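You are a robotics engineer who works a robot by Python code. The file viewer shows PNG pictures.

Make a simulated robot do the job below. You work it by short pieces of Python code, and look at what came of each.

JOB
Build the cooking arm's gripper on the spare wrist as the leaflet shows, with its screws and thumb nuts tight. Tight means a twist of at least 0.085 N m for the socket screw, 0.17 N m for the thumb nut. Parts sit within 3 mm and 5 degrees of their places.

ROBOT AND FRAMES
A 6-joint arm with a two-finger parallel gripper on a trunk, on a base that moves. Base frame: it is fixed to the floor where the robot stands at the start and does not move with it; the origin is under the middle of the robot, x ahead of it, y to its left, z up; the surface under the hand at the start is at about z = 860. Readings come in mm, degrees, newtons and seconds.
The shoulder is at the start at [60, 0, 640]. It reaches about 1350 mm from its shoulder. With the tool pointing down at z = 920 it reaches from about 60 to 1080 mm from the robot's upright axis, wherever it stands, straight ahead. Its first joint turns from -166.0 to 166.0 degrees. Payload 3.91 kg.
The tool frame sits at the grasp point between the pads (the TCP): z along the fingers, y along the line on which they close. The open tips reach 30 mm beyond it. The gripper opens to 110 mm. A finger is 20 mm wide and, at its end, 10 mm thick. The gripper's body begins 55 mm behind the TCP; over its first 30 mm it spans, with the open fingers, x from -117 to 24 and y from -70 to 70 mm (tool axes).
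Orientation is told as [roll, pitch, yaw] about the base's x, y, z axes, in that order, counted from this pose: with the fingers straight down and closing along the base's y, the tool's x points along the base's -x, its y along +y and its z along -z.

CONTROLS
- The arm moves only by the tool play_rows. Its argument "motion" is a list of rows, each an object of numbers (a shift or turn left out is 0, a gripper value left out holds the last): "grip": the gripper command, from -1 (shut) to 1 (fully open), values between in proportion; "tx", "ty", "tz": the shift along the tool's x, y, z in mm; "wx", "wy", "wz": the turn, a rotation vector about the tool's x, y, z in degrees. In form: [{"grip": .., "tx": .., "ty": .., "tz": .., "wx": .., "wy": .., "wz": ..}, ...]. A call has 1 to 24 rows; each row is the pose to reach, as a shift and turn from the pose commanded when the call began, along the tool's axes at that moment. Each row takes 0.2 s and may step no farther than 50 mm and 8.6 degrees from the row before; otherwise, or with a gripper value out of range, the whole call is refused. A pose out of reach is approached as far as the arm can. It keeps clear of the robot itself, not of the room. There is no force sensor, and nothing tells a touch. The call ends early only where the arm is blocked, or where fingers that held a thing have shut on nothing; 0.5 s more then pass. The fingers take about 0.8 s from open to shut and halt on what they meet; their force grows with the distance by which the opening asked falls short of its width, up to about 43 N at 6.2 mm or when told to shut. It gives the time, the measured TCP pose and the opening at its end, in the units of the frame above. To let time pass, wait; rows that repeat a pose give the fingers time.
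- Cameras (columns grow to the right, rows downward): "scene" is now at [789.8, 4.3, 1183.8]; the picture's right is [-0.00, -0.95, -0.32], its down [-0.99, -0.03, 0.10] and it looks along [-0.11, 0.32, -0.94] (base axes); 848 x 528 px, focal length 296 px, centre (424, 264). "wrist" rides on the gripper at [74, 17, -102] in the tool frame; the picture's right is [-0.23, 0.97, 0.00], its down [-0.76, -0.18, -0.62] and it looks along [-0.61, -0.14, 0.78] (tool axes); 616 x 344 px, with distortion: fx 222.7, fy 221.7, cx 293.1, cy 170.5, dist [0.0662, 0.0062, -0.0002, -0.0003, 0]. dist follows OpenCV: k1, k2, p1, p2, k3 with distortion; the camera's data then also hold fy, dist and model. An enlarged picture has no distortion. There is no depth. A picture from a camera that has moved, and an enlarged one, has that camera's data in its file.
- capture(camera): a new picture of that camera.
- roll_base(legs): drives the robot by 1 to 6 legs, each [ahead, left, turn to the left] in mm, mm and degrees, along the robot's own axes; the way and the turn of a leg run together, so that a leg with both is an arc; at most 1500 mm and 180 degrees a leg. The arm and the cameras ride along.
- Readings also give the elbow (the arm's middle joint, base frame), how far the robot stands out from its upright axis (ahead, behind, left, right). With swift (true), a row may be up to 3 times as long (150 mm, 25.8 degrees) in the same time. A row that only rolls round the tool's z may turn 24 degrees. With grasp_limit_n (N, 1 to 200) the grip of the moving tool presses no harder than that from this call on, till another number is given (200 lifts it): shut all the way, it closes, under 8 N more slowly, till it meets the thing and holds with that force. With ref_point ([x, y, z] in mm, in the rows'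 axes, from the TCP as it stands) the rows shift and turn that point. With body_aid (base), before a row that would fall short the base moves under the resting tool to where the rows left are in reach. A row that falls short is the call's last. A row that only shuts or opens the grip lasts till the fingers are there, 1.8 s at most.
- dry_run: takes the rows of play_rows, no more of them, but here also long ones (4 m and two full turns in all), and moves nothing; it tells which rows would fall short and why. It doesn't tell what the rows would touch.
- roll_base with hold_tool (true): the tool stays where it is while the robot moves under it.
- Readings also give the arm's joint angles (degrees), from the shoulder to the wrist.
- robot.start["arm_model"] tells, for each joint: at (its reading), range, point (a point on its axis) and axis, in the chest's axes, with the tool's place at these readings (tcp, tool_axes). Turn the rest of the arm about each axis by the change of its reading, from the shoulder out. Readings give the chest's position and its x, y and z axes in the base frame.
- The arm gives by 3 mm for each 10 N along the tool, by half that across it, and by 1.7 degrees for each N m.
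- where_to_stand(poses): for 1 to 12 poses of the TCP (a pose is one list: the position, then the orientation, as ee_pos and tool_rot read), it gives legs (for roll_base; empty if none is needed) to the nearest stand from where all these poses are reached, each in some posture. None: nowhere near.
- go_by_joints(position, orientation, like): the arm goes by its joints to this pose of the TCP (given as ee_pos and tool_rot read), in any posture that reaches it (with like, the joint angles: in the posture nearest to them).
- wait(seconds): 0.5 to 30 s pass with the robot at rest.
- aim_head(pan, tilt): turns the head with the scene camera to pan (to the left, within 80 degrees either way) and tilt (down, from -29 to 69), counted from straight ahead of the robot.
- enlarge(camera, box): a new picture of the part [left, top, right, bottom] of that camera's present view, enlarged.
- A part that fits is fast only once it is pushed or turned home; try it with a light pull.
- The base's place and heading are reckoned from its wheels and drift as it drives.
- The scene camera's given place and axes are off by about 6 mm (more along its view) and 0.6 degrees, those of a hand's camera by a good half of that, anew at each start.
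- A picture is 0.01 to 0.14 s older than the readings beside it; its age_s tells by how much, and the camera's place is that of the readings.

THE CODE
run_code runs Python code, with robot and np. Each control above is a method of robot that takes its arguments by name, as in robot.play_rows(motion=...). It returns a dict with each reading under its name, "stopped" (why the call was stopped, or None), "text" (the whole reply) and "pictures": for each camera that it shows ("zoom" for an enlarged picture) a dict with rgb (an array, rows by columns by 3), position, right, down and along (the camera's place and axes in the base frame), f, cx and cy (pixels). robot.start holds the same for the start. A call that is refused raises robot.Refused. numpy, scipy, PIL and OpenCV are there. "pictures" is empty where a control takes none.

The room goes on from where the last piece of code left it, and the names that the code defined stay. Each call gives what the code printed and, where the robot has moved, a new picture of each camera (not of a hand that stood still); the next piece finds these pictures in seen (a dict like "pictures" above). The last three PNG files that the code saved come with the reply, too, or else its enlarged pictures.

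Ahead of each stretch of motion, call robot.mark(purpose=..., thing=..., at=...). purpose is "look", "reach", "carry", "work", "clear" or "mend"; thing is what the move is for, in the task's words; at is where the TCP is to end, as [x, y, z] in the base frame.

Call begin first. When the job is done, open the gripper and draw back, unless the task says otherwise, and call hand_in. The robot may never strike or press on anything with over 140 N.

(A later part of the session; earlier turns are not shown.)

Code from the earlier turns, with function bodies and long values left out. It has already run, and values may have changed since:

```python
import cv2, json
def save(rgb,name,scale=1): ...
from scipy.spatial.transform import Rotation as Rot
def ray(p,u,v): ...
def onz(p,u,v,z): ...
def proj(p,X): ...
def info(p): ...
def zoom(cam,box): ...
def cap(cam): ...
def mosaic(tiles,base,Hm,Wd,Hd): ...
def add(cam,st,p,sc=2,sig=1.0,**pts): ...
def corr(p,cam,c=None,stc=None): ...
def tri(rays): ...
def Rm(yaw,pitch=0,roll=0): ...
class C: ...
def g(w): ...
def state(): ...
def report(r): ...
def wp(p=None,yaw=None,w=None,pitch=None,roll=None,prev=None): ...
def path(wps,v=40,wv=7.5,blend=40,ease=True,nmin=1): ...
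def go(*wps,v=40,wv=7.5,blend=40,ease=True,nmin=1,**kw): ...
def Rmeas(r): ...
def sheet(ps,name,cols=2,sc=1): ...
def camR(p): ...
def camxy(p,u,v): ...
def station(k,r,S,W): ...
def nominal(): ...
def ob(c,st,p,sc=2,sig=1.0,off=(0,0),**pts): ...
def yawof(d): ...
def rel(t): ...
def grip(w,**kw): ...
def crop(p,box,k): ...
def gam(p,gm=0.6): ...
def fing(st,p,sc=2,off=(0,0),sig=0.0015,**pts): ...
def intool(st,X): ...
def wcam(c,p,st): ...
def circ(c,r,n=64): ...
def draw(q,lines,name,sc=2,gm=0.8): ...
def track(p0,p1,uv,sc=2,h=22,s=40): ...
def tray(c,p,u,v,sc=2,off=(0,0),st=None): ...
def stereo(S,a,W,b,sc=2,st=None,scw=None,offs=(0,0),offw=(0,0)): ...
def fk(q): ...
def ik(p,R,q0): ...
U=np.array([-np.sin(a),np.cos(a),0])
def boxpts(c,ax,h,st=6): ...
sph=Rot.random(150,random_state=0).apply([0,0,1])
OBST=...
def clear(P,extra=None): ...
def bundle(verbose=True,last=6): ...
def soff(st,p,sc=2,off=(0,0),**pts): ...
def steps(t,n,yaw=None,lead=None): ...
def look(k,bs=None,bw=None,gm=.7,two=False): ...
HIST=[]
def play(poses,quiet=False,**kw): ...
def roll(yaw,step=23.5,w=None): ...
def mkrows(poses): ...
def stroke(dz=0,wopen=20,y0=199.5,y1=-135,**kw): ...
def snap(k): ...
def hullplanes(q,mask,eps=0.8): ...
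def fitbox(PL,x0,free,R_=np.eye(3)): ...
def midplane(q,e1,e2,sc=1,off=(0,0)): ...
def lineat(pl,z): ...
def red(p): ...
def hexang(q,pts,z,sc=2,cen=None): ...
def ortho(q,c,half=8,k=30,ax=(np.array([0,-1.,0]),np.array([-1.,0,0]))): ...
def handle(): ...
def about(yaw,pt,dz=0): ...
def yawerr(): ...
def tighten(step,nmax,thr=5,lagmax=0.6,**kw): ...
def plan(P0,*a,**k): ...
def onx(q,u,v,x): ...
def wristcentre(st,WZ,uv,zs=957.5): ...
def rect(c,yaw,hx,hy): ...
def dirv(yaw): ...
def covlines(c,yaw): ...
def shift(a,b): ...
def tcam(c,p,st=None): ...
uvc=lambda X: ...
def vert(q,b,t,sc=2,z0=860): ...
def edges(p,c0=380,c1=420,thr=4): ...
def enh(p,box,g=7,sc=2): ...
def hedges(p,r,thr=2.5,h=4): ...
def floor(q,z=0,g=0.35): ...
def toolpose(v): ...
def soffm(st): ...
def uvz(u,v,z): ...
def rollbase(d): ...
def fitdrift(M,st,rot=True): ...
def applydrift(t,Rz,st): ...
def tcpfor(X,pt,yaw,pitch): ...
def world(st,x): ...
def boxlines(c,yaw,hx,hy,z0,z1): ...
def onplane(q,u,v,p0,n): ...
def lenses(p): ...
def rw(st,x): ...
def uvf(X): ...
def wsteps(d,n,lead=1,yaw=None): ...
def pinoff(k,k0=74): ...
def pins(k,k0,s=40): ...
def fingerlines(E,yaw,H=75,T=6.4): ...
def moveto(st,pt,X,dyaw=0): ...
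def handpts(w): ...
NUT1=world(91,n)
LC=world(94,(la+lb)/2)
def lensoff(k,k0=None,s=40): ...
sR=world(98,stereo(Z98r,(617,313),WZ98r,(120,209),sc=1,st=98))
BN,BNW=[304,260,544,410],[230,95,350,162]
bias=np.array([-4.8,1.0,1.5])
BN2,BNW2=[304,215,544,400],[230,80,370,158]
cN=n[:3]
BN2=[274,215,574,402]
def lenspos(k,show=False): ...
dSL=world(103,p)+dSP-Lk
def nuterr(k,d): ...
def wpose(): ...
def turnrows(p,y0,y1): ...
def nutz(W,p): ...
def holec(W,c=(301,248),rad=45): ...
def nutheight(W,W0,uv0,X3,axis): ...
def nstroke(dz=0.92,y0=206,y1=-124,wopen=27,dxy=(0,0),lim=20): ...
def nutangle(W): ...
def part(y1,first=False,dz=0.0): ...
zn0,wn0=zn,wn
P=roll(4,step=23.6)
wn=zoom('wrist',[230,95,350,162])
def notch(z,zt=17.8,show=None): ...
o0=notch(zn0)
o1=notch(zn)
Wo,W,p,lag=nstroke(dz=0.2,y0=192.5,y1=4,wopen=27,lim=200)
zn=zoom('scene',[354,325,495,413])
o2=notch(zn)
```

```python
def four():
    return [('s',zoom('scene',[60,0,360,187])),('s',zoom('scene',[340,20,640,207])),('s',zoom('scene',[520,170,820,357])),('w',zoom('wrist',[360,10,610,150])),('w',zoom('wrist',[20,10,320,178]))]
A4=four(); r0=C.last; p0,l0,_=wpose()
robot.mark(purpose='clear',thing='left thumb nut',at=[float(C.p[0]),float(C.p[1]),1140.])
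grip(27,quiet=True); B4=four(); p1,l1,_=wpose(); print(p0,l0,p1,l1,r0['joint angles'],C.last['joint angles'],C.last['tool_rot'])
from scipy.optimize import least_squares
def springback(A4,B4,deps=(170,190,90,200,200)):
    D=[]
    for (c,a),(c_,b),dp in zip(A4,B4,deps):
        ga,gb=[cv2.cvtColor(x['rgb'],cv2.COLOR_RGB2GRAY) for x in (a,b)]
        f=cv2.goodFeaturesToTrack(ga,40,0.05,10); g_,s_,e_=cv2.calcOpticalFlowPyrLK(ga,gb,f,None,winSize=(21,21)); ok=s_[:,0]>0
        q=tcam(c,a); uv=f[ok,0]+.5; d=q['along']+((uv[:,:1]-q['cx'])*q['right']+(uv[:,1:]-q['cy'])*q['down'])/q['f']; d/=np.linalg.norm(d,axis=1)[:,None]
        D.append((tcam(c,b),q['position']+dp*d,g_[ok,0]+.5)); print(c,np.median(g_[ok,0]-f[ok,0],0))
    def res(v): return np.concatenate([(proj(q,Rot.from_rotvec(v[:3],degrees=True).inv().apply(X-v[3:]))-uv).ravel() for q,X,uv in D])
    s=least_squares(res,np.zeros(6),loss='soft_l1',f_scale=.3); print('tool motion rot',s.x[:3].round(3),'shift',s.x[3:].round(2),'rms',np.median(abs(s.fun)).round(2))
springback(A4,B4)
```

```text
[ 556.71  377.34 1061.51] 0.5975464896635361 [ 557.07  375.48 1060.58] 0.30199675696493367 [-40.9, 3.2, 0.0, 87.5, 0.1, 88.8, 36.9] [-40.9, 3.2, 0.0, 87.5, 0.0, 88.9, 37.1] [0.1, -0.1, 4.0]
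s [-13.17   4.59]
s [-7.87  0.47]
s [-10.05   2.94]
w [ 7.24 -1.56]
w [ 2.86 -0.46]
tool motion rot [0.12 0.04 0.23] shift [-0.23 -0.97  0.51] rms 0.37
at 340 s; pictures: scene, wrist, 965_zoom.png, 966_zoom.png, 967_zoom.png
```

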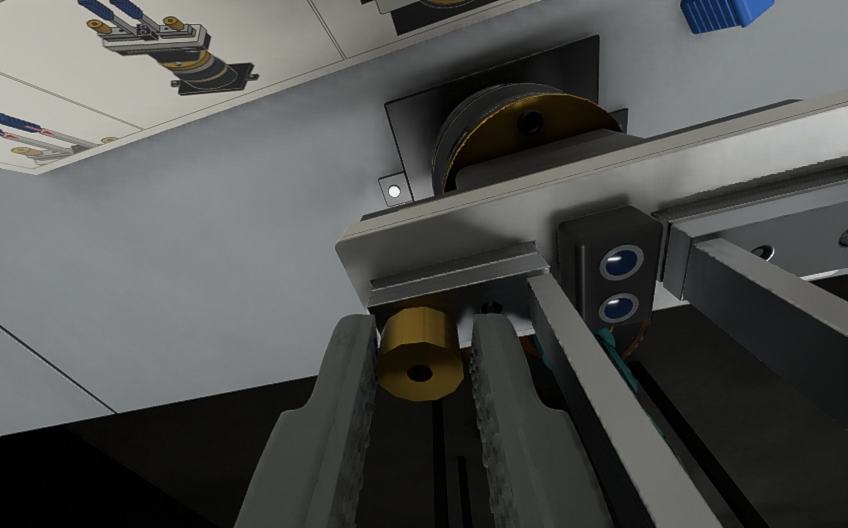

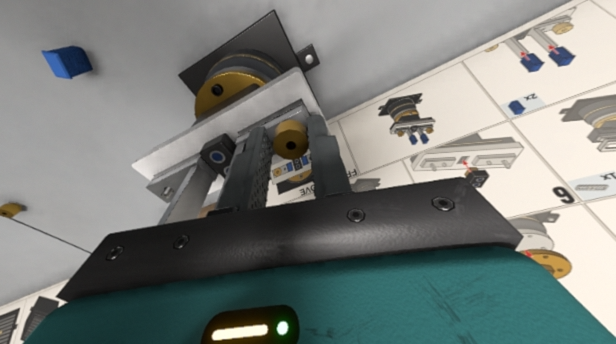

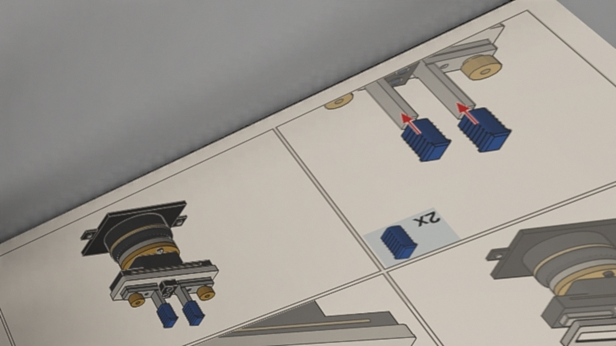

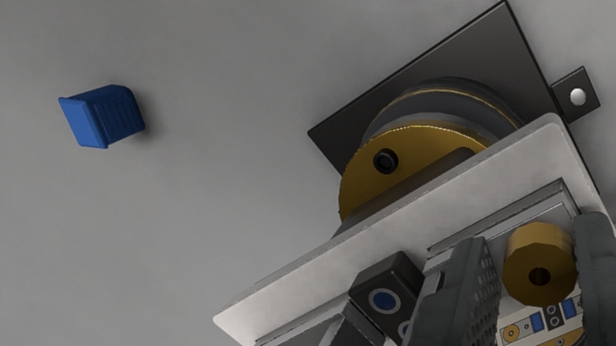

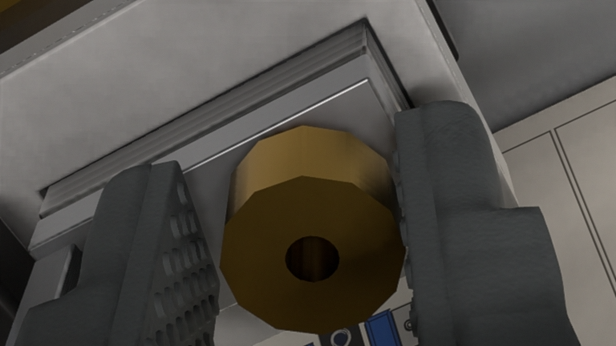

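```python
S,W=snap(108); Z108p=zoom('scene',[660,0,801,88]); WZ108p=zoom('wrist',[15,32,119,90])
for h in HIST:
    if 240<h[2]<297: print(h[2],len(h[1]),h[1][-1].round(1),np.round(h[3],1),np.round(h[4],1),h[5][-1],h[6])
print(cN,dSL,sR,LC,NUT1)
print({k:(v.min(0).round(),v.max(0).round()) for k,v in OBST.items()})
sheet([gam(Z108p,.7),gam(WZ108p,.7)],'a.png')
```

```text
st 108 pose [ 557.28  375.66 1060.6 ] pose-cmd [-5.7   0.24  1.77] rot-cmd [ 0.15 -0.1   0.31] joints [-40.9, 3.2, 0.0, 87.5, 0.0, 88.9, 37.1]
243.0 4 [ 580.5  298.3 1114.2  199.6   32.     0.     0. ] [ 581.2  301.6 1116.9] [   0.1   31.9 -160.1] -159.7 6.2
243.8 2 [ 580.2  297.5 1111.2  199.5   32.     0.     0. ] [ 580.4  300.7 1112.9] [   0.1   31.9 -160.1] -159.7 6.2
245.0 4 [ 579.8  297.5 1102.2  199.5   32.     0.     0. ] [ 580.9  302.  1103.4] [   0.1   31.9 -160.1] -159.5 6.2
246.1 4 [ 580.7  297.7 1089.7  199.5   32.     0.     0. ] [ 581.   300.3 1097.3] [   0.1   32.5 -160.1] -159.1 6.2
246.8 2 [ 579.7  297.3 1095.7  199.5   32.     0.     0. ] [ 580.3  301.3 1097.4] [   0.    32.1 -159.9] -159.2 6.2
247.4 2 [ 579.7  297.3 1094.7  199.5   32.     0.    26. ] [ 579.7  301.5 1098.9] [   0.1   32.2 -160. ] -159.1 25.9
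251.6 17 [ 664.7 -156.1  972.9  112.1    0.     0.    26. ] [ 669.9 -153.8  974.9] [  0.   -0.1 112.5] -123.8 25.9
253.6 5 [ 662.3 -155.7  939.2  111.7    0.     0.    26. ] [ 663.8 -151.6  939.9] [  0.1  -0.1 111.8] -123.0 25.9
254.3 1 [ 662.3 -155.7  939.2  111.7    0.     0.     0. ] [ 663.3 -151.   941.6] [  0.2  -0.1 111.8] -123.0 5.8
258.8 16 [ 575.3  342.9 1134.1   19.6    0.     0.     0. ] [ 572.5  346.1 1134.2] [-0.1 -0.3 19.8] 18.4 5.7
260.1 4 [ 578.9  342.7 1118.    19.2    0.     0.     0. ] [ 579.3  344.9 1120.4] [-0.1 -0.2 19.2] 18.6 5.7
260.8 2 [ 578.2  342.5 1114.    19.2    0.     0.     0. ] [ 577.7  345.4 1114.7] [-0.1 -0.2 19.2] 18.6 5.7
261.8 3 [ 578.   342.5 1108.    19.2    0.     0.     0. ] [ 578.3  344.8 1111.1] [ 0.  -0.2 19.2] 18.6 5.7
263.1 5 [ 578.   342.5 1092.    19.2    0.     0.     0. ] [ 579.4  344.5 1099. ] [ 0.2 -0.2 19.3] 18.5 5.7
263.9 2 [ 578.   342.5 1096.    19.2    0.     0.    22. ] [ 578.4  345.  1099.3] [ 0.3 -0.2 19.3] 18.5 21.6
267.6 16 [371.2 595.6 915.4 116.3   0.    0.   40. ] [370.6 600.1 917.7] [ -0.1   0.2 116.3] -50.5 38.7
268.6 3 [372.7 595.5 894.2 116.3   0.    0.   40. ] [373.4 597.  896. ] [ -0.1   0.1 116.3] -50.7 38.7
269.3 2 [373.  596.9 894.2 116.3   0.    0.    0. ] [374.1 599.5 897. ] [ -0.1   0.1 116.3] -50.7 20.8
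272.7 14 [ 563.8  379.1 1082.5  206.     0.     0.     0. ] [ 562.2  380.2 1084.9] [   0.1   -0.1 -154. ] -164.6 20.7
273.7 3 [ 564.6  378.1 1069.2  206.     0.     0.     0. ] [ 564.9  381.5 1070.7] [   0.1   -0.1 -154.1] -164.6 20.7
274.1 1 [ 564.4  376.8 1068.7  206.     0.     0.     0. ] [ 564.1  380.1 1069.6] [   0.1   -0.1 -154.1] -164.7 20.7
274.6 1 [ 564.4  375.9 1068.4  206.     0.     0.     0. ] [ 565.3  380.  1068.9] [   0.    -0.1 -154.1] -164.8 20.7
275.5 4 [ 563.7  375.9 1063.9  206.     0.     0.     0. ] [ 563.1  379.3 1068.5] [  -0.1   -0.2 -154.1] -164.8 20.4
280.8 15 [ 563.   375.4 1063.9 -124.     0.     0.     0. ] [ 563.4  379.9 1066.2] [   0.3    0.3 -123.6] 165.0 20.4
284.8 16 [ 563.   375.4 1063.9  206.     0.     0.    27. ] [ 562.1  378.8 1066. ] [  -0.3    0.  -153.9] -165.1 27.3
288.8 16 [ 563.   375.4 1063.4 -124.     0.     0.     0. ] [ 562.5  379.5 1064.2] [   0.     0.3 -124. ] 165.0 21.3
292.8 16 [ 563.   375.4 1063.4  206.     0.     0.    27. ] [ 562.8  377.4 1066.7] [   0.1    0.  -153.8] -165.1 27.0
296.8 16 [ 563.   375.4 1062.3 -124.     0.     0.     0. ] [ 561.7  378.7 1064. ] [   0.    -0.1 -124. ] 165.1 21.6
[-1.22 -0.06 18.77] [-19.5   54.43   6.75] [ 597.67  267.48 1033.45] [ 578.15  322.84 1027.06] [ 726.09 -146.76  877.42]
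{'leaflet': (array([542., 278., 859.]), array([ 826.,  726., 1126.])), 'card2': (array([ 937., -539.,  859.]), array([1220.,  -92., 1126.])), 'wall': (array([722., -59., 850.]), array([1124., 1073., 1350.])), 'key': (array([790.,  76., 966.]), array([882., 127., 986.])), 'asm': (array([524., 238., 974.]), array([ 632.,  408., 1034.])), 'hub': (array([570., 962., 859.]), array([ 713., 1105.,  933.])), 'bladeR': (array([ 575.,  297., 1025.]), array([ 594.,  310., 1093.])), 'pads': (array([511., 117., 860.]), array([690., 231., 906.])), 'bladeL': (array([ 561.,  337., 1025.]), array([ 580.,  349., 1093.]))}
a.png cell 900 600
at 340 s; pictures: a.png
```

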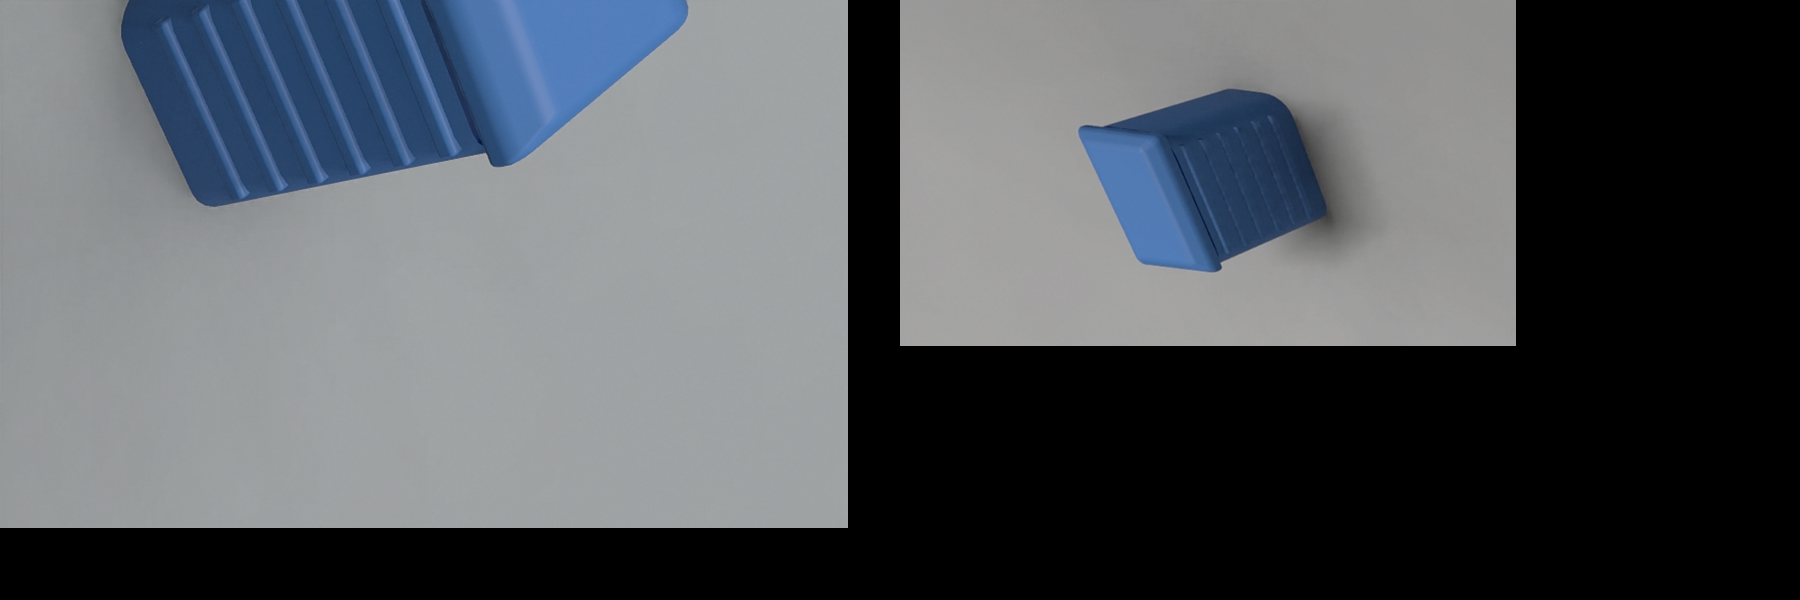

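```python
tg=tcpfor(NUT1,cN,29.1,0)-np.array([-1,3,1.5]); hov=tg+[0,0,21]
P=path([dict(p=C.p+[0,0,30]+1*U,yaw=8),dict(p=C.p+[0,0,112]+5*U,yaw=14),dict(p=[620,190,1165],yaw=20,w=32),dict(p=hov+[0,0,70],yaw=29.1,w=40),dict(p=hov)],v=46,wv=8.2,blend=35)
print(len(P),clear(P)); print(P[:8].round(1))
```

```text
rows 19 clearance {'leaflet': (102, 0), 'key': (120, 13), 'asm': (8, 0), 'bladeR': (26, 0), 'bladeL': (0, 0)}
19 0
[[ 562.8  376.  1076.4    6.3    0.     0.    27. ]
 [ 562.3  377.4 1111.7    9.6    0.     0.    27. ]
 [ 562.7  375.6 1155.3   13.     0.     0.    27.1]
 [ 574.1  338.8 1169.6   15.3    0.     0.    28.1]
 [ 587.1  296.7 1168.3   16.6    0.     0.    29.2]
 [ 600.1  254.6 1167.    18.     0.     0.    30.3]
 [ 613.   212.6 1165.3   19.3    0.     0.    31.4]
 [ 625.7  171.8 1154.8   20.5    0.     0.    32.4]]
at 340 s; pictures: none, as the robot has not moved
```

```python
P=path([dict(p=C.p+[0,0,30]+2*U,yaw=8),dict(p=C.p+[0,0,105]+6*U,yaw=14),dict(p=[620,190,1160],yaw=20,w=32),dict(p=hov+[0,0,70],yaw=29.1,w=40),dict(p=hov)],v=46,wv=8.2,blend=35)
clear(P[2:]+np.r_[-5,1,2,0,0,0,0])
robot.mark(purpose='reach',thing='right thumb nut',at=[float(x) for x in tg])
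play(P); Z,WZ=look(109,BN2,BNW2,two=True)
```

```text
rows 17 clearance {'leaflet': (115, 0), 'asm': (27, 0), 'bladeR': (40, 3), 'bladeL': (0, 0)}
t 345.0 cmd [ 725.99 -150.3   915.68] [ 0.   0.  29.1] | meas [725.9, -148.4, 917.7] [-0.1, 0.1, 29.1] d [-0.09  1.9   2.02] grip 38.4 j7 -39.0 stopped None
st 109 pose [ 723.13 -149.11  916.98] pose-cmd [-2.86  1.19  1.3 ] rot-cmd [-0.06 -0.04  0.36] joints [10.1, 5.7, 0.0, 99.7, -0.1, 74.3, -39.0]
at 345 s; pictures: scene, wrist, a.png, b.png
```

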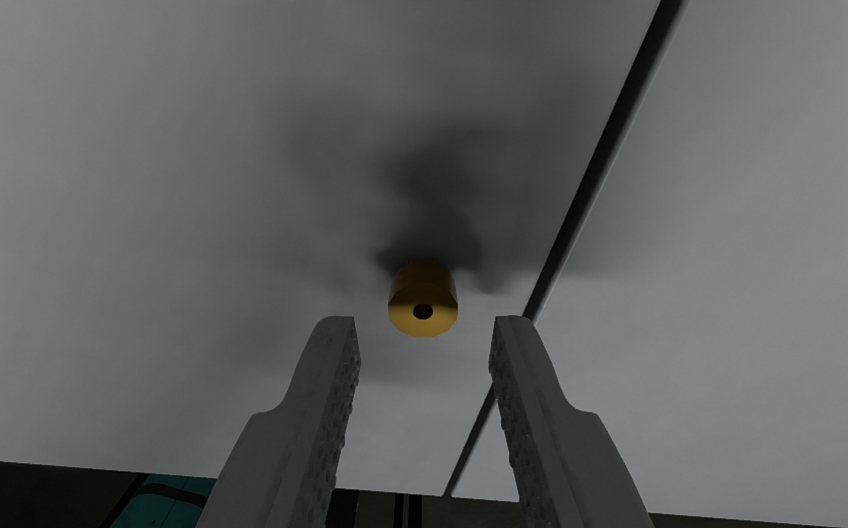

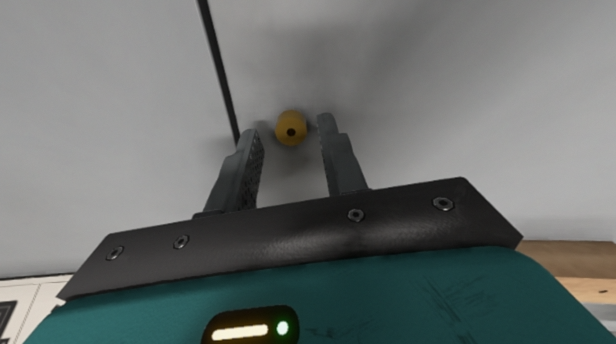

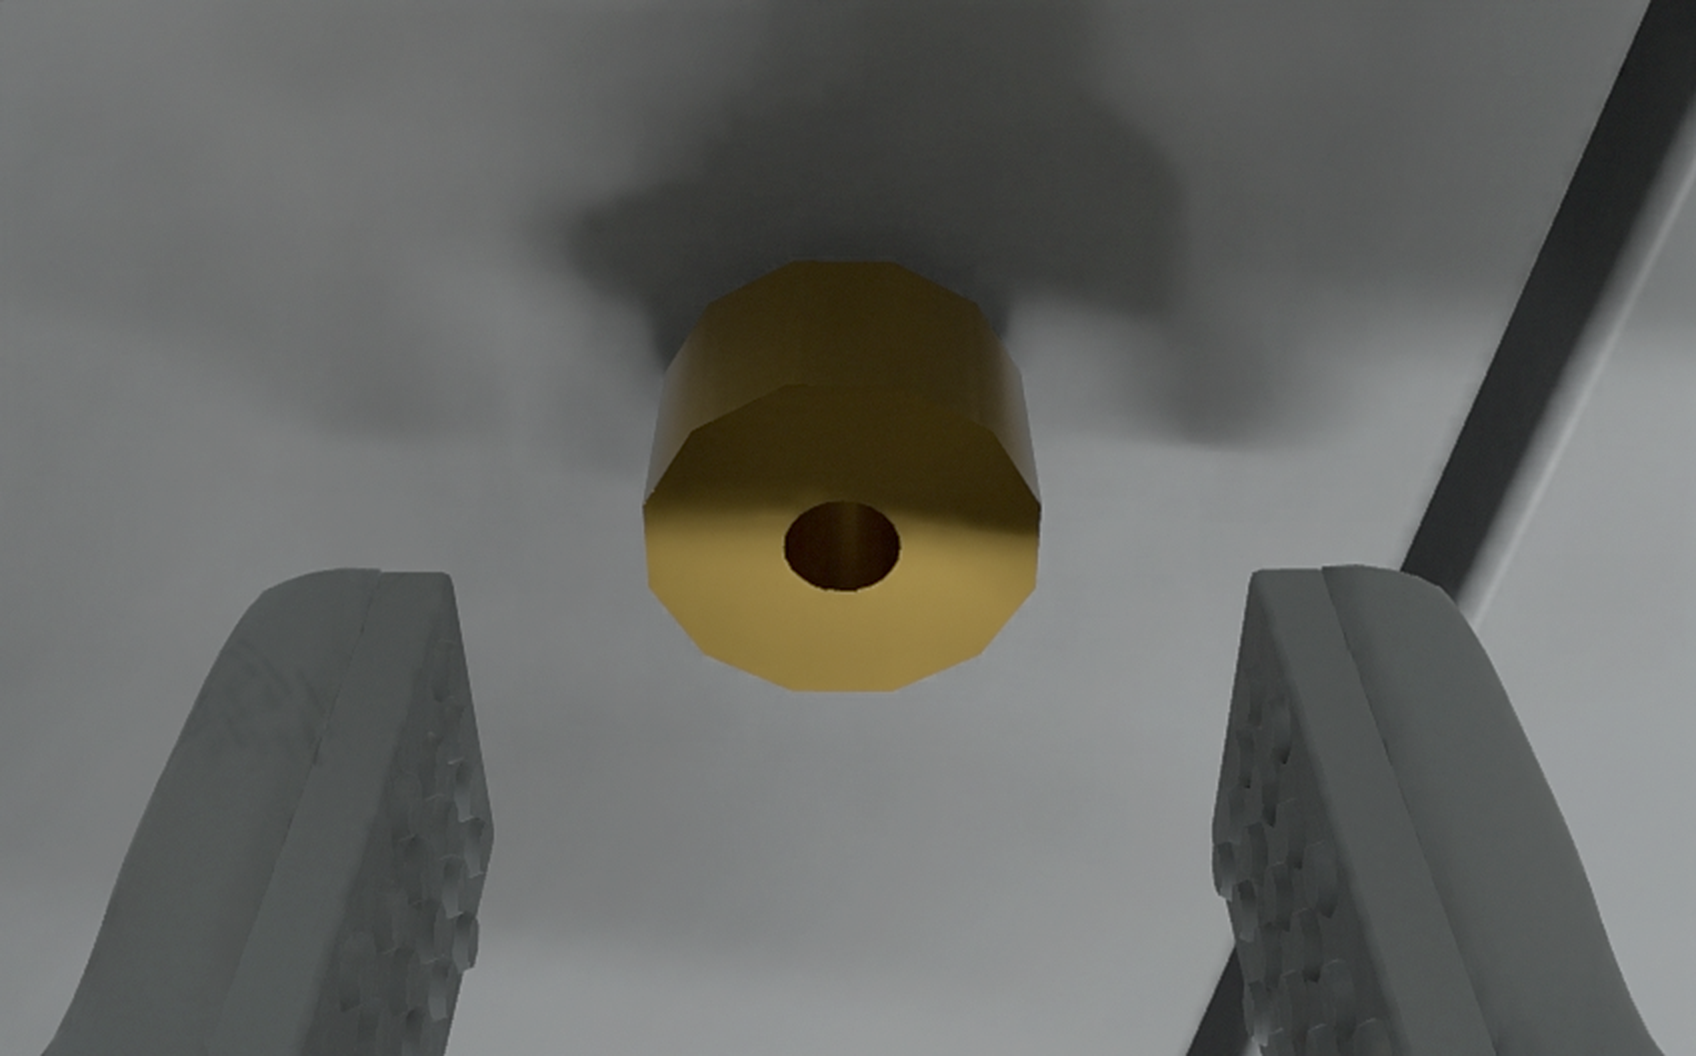

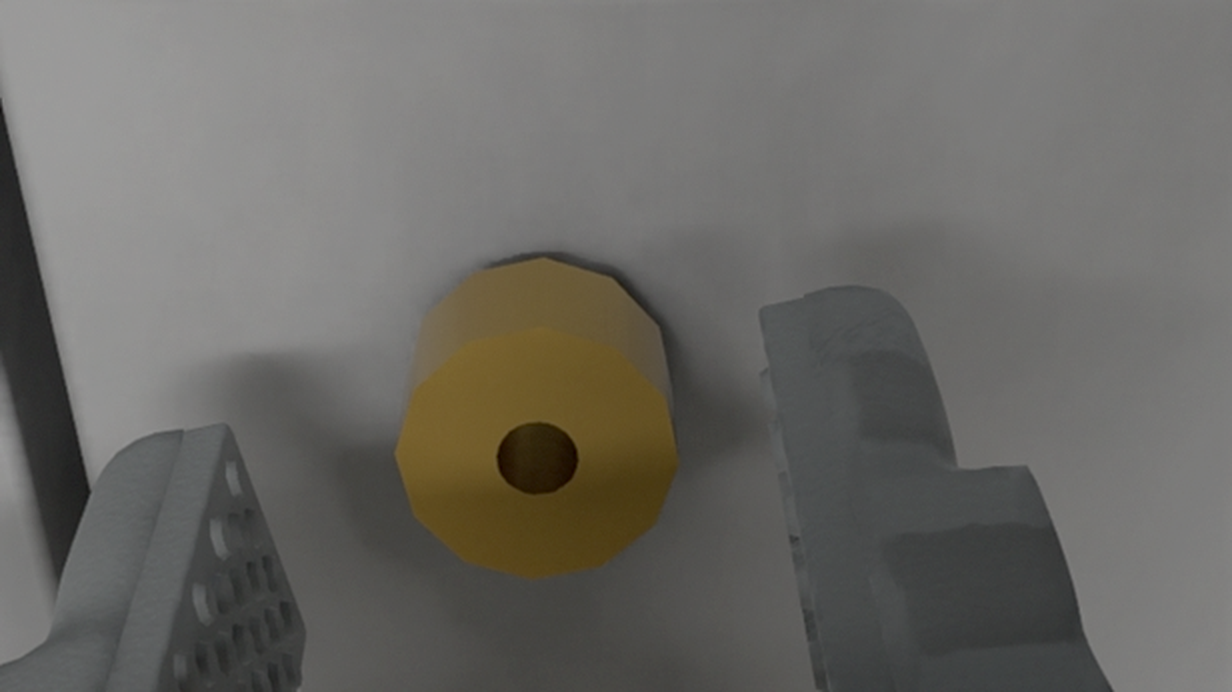

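```python
x=stereo(Z,(842.5,546),WZ,(537.5,458),sc=2,st=109); print(x,world(109,x))
d=x[:3]-cN; print(d)
assert abs(d[0])<4 and abs(d[1])<4 and 18<d[2]<24
play(steps([d[0]*.8,d[1]*.8,d[2]],3,lead=2)); Z,WZ=look(110,BN,BNW,two=True)
```

```text
[-3.46  0.43 38.97  0.2 ] [ 725.96 -147.08  878.01]
[-2.24  0.49 20.21]
t 346.0 cmd [ 727.37 -149.08  895.48] [ 0.   0.  29.1] | meas [726.0, -145.7, 897.0] [-0.1, 0.1, 29.1] d [-1.37  3.38  1.52] grip 38.4 j7 -38.8 stopped None
st 110 pose [ 725.16 -147.21  896.76] pose-cmd [-2.21  1.87  1.28] rot-cmd [-0.08 -0.05  0.33] joints [9.8, 6.3, 0.0, 101.1, -0.1, 72.4, -38.8]
at 346 s; pictures: scene, wrist, a.png, b.png
```

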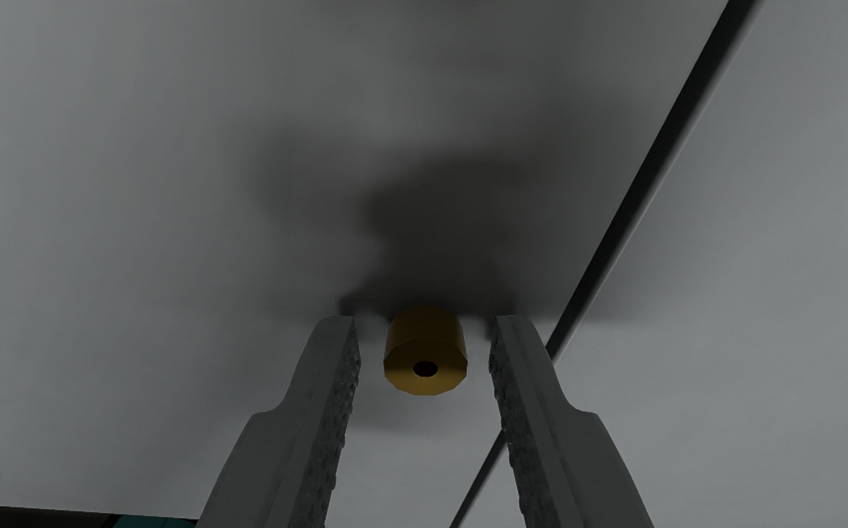

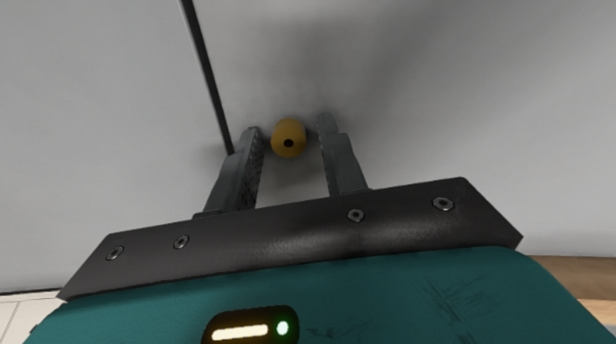

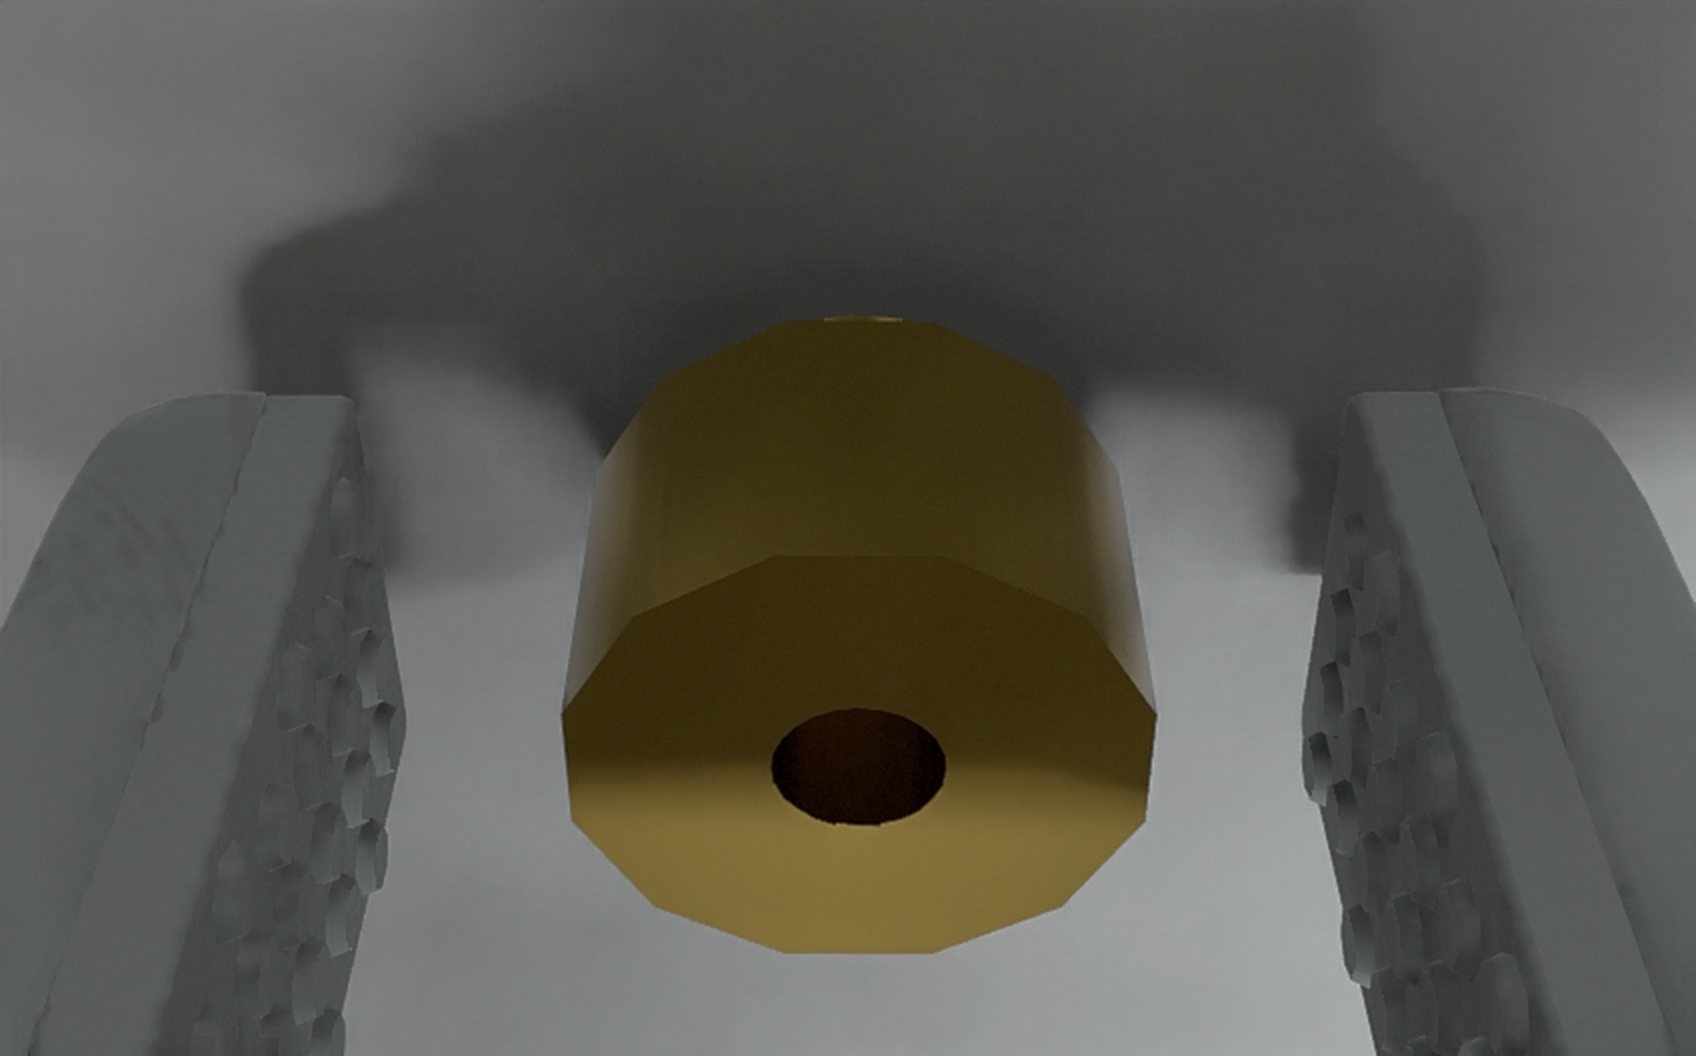

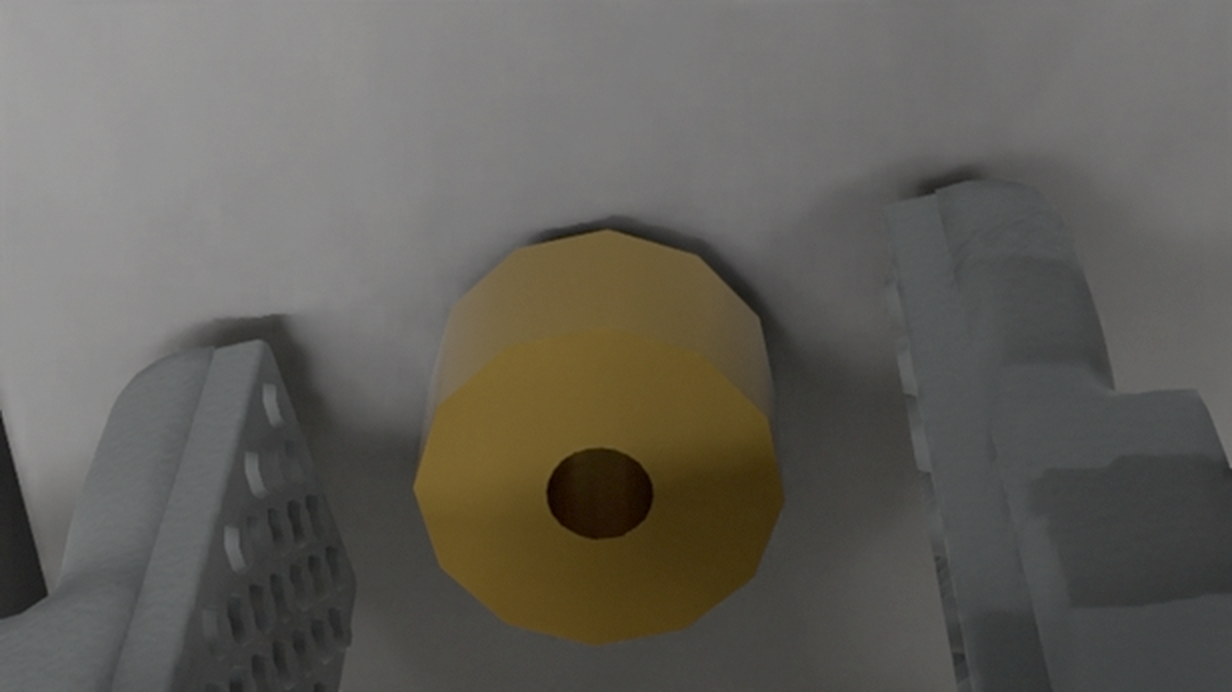

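```python
x=stereo(Z,(858.5,766.5),WZ,(600,493),sc=2,st=110); print(x)
assert np.linalg.norm(x[:3]-cN)<1.0
grip(0,grasp_limit_n=20)
bias=np.array([-5,1.5,2.])
hov=tcpfor(sR+[0,0,18+12],cN,36,0)-bias-1.5*U; print(hov)
P=path([dict(p=C.p+[0,0,70]),dict(p=[640,120,1110],yaw=34),dict(p=hov+[0,0,28]-12*U,yaw=36),dict(p=hov)],v=46,wv=8.2,blend=45)
nutp=cN+[0,0,9]+sph*[11.5,11.5,9.5]
assert clear(P+np.r_[bias,0,0,0,21],nutp)>=4
robot.mark(purpose='carry',thing='right thumb nut',at=[float(hov[0]),float(hov[1]),1066.])
play(P); Z,WZ=look(111,BN2,BNW2,two=True); print(lenspos(111))
```

```text
[-0.3  -0.32 19.22  0.16]
Traceback (most recent call last):
  File "code183", line 2, in <module>
    assert np.linalg.norm(x[:3]-cN)<1.0
           ^^^^^^^^^^^^^^^^^^^^^^^^^^^^
AssertionError
at 346 s; pictures: none, as the robot has not moved
```

```python
q=rel([0.5,-0.1,0.4]); play([wp(p=q,w=30),wp(p=q,w=0)],grasp_limit_n=20)
bias=np.array([-5,1.5,2.])
hov=tcpfor(sR+[0,0,18+12],cN,36,0)-bias-1.5*U; print(hov)
P=path([dict(p=C.p+[0,0,70]),dict(p=[640,120,1110],yaw=34),dict(p=hov+[0,0,28]-12*U,yaw=36),dict(p=hov)],v=46,wv=8.2,blend=45)
nutp=cN+[0,0,9]+sph*[11.5,11.5,9.5]
assert clear(P+np.r_[bias,0,0,0,21],nutp)>=4 and 19<C.last['grip_width']<23
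robot.mark(purpose='carry',thing='right thumb nut',at=[float(hov[0]),float(hov[1]),1066.])
play(P); Z,WZ=look(111,BN2,BNW2,two=True); print(lenspos(111))
```

```text
t 347.6 cmd [ 726.98 -149.41  895.08] [ 0.   0.  29.1] | meas [725.8, -144.6, 896.7] [0.1, -0.4, 29.0] d [-1.18  4.81  1.62] grip 21.1 j7 -38.9 stopped None
[ 602.15  263.9  1080.22]
rows 14 clearance {'leaflet': (115, 13), 'key': (105, 5), 'asm': (11, 13), 'bladeR': (9, 13), 'bladeL': (44, 13)}
t 351.6 cmd [ 602.15  263.9  1080.22] [ 0.  0. 36.] | meas [601.9, 267.2, 1080.8] [0.0, -0.2, 36.2] d [-0.25  3.3   0.58] grip 21.1 j7 -5.6 stopped None
st 111 pose [ 597.68  265.82 1081.39] pose-cmd [-4.47  1.91  1.17] rot-cmd [ 0.12 -0.17  0.5 ] joints [-30.4, 0.2, 0.0, 88.7, 0.0, 90.7, -5.6]
lens match 0.8 0.88 err 0.23
[ 577.95  322.96 1027.13]
at 352 s; pictures: scene, wrist, a.png, b.png
```

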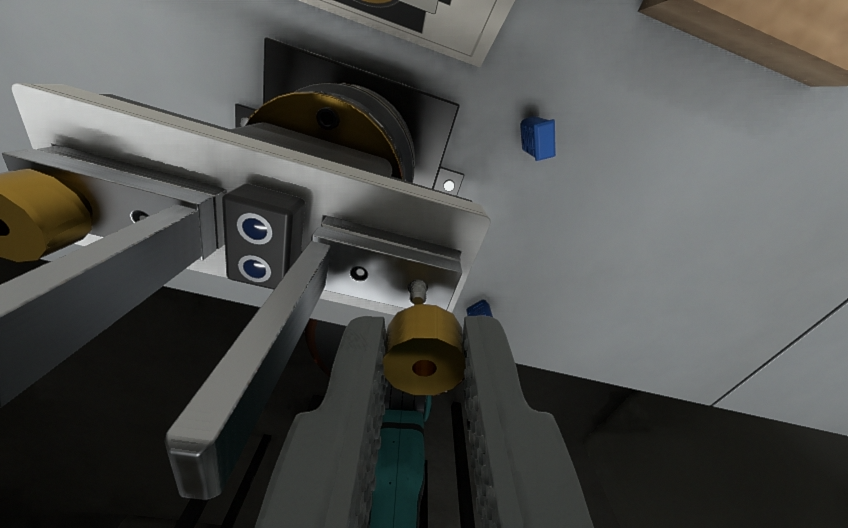

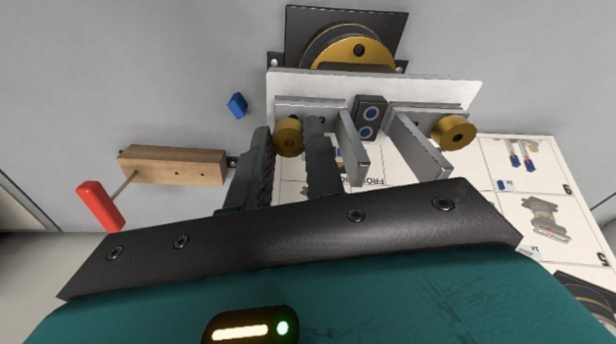

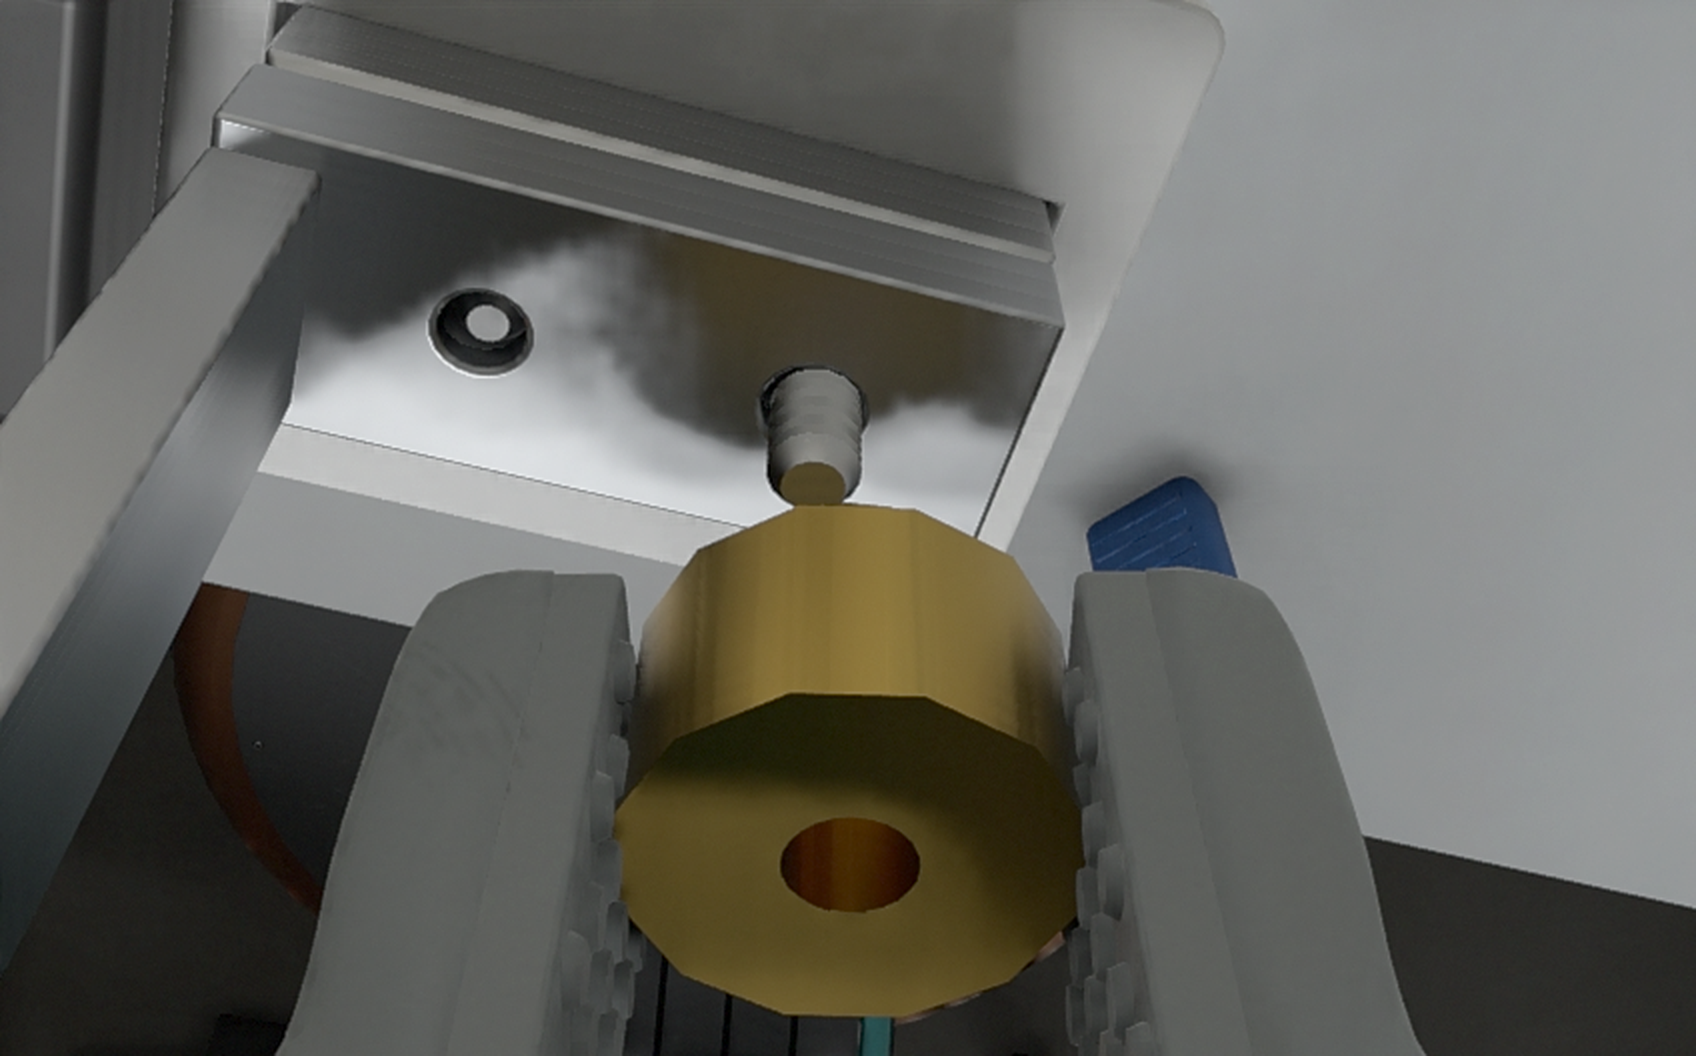

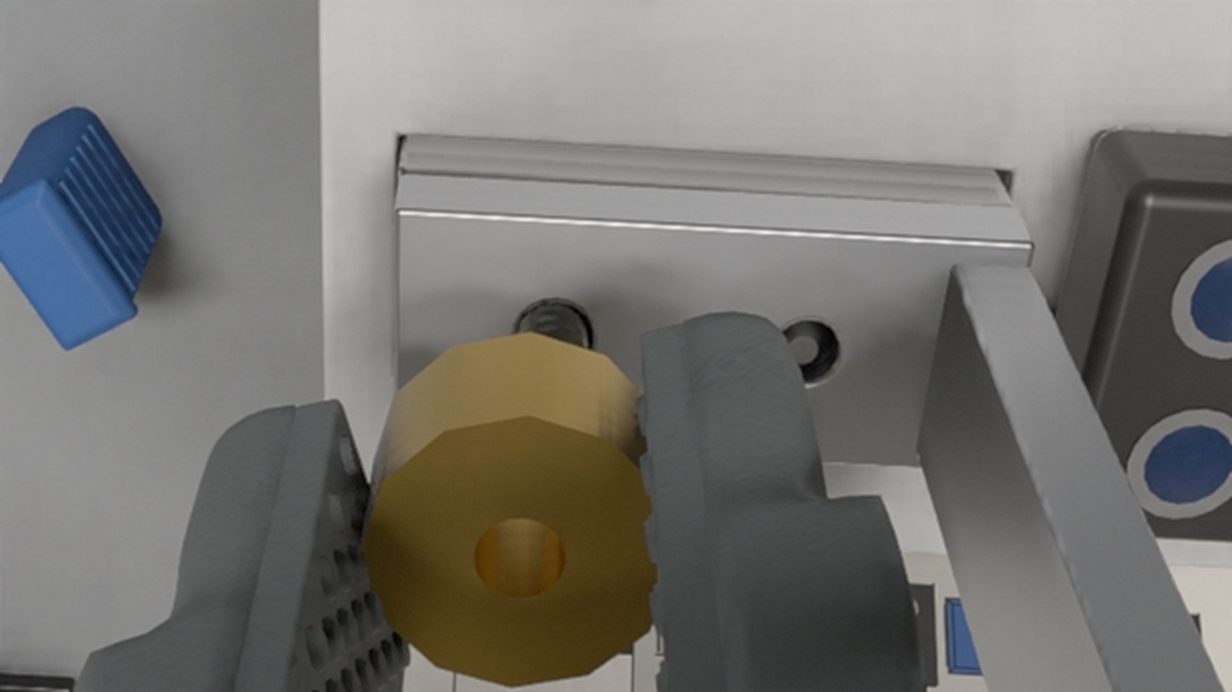

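```python
cN=stereo(Z,(850,864.5),WZ,(520,557.5),sc=2,st=111); print(cN); cN=cN[:3]
b=stereo(Z,(813,411),WZ,(553.5,334),sc=2,st=111); B=world(111,b); L=lenspos(111); print(b,B,uvf(B-L))
q=wcam('s',Z,111); T=onz(q,406,243,B[2]+8.25); print(T,uvf(T-L))
dSR=(np.r_[B[:2],T[2]]+T)/2-L; print(uvf(dSR),uvf(L+dSR-world(111,cN)))
Z111p=zoom('scene',[468,94,609,182]); WZ111p=zoom('wrist',[186,76,290,134])
sheet([gam(Z111p,.7),gam(WZ111p,.7)],'a.png')
```

```text
[-0.67 -0.05 19.31  0.17]
lens match 0.8 0.88 err 0.23
[-0.94  2.39 55.86  0.1 ] [ 597.17  268.42 1025.54] [-57.83  -0.09  -1.59]
[ 597.39  268.39 1033.79] [-57.93   0.11   6.66]
[-57.88   0.01   6.66] [  2.4   -0.23 -28.3 ]
a.png cell 900 600
at 352 s; pictures: a.png
```

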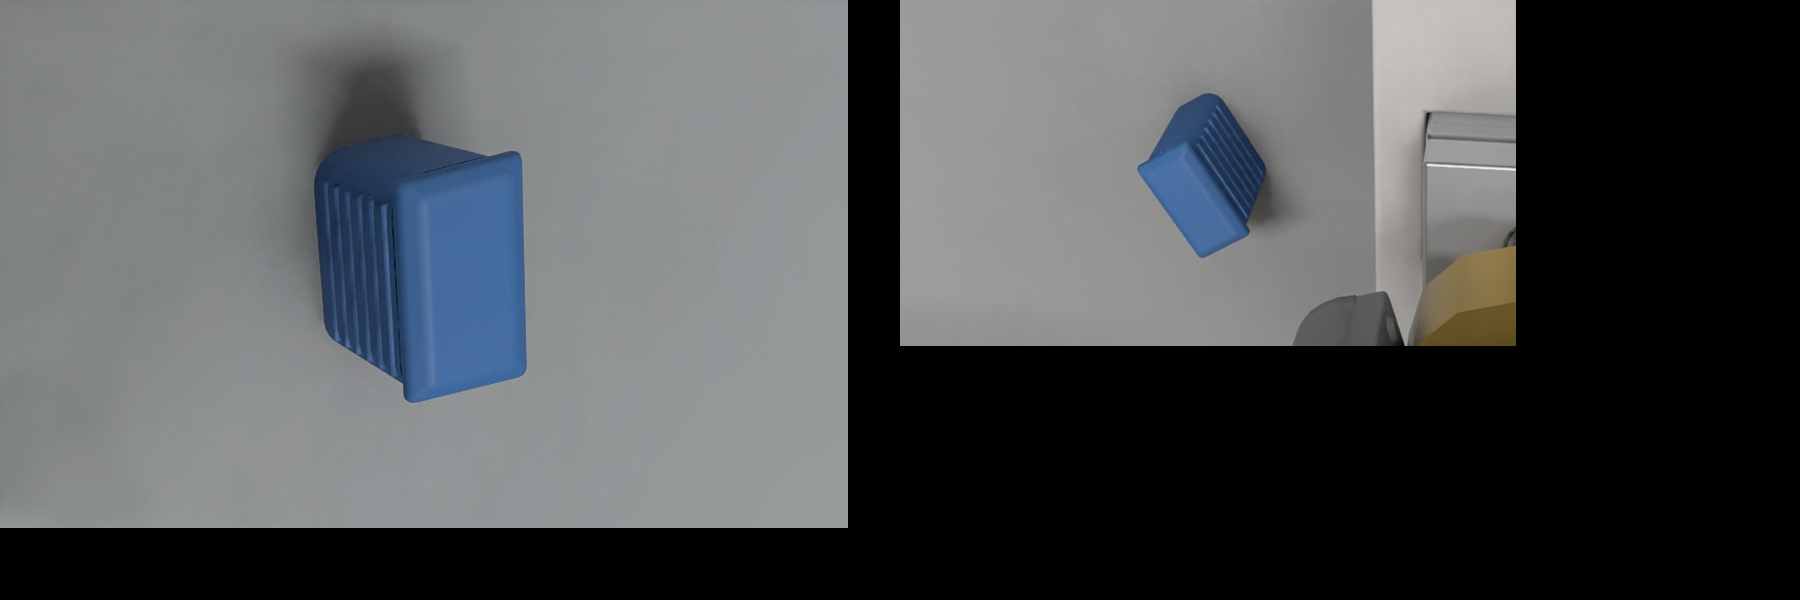

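```python
play(wsteps([2.1,-0.2,-9.4],3,lead=2)); e=nuterr(112,dSR)
```

```text
t 352.5 cmd [ 601.26  265.82 1070.82] [ 0.  0. 36.] | meas [601.1, 268.0, 1075.1] [0.0, -0.2, 36.2] d [-0.16  2.18  4.28] grip 21.1 j7 -5.5 stopped None
st 112 pose [ 597.24  266.61 1074.43] pose-cmd [-4.01  0.79  3.61] rot-cmd [ 0.16 -0.17  0.51] joints [-30.5, 0.1, 0.0, 89.6, 0.0, 89.8, -5.5]
a.png cell 900 600
lens match 0.79 0.9 err 0.31
  e [  0.99  -0.15 -20.42]
at 353 s; pictures: scene, wrist, a.png
```

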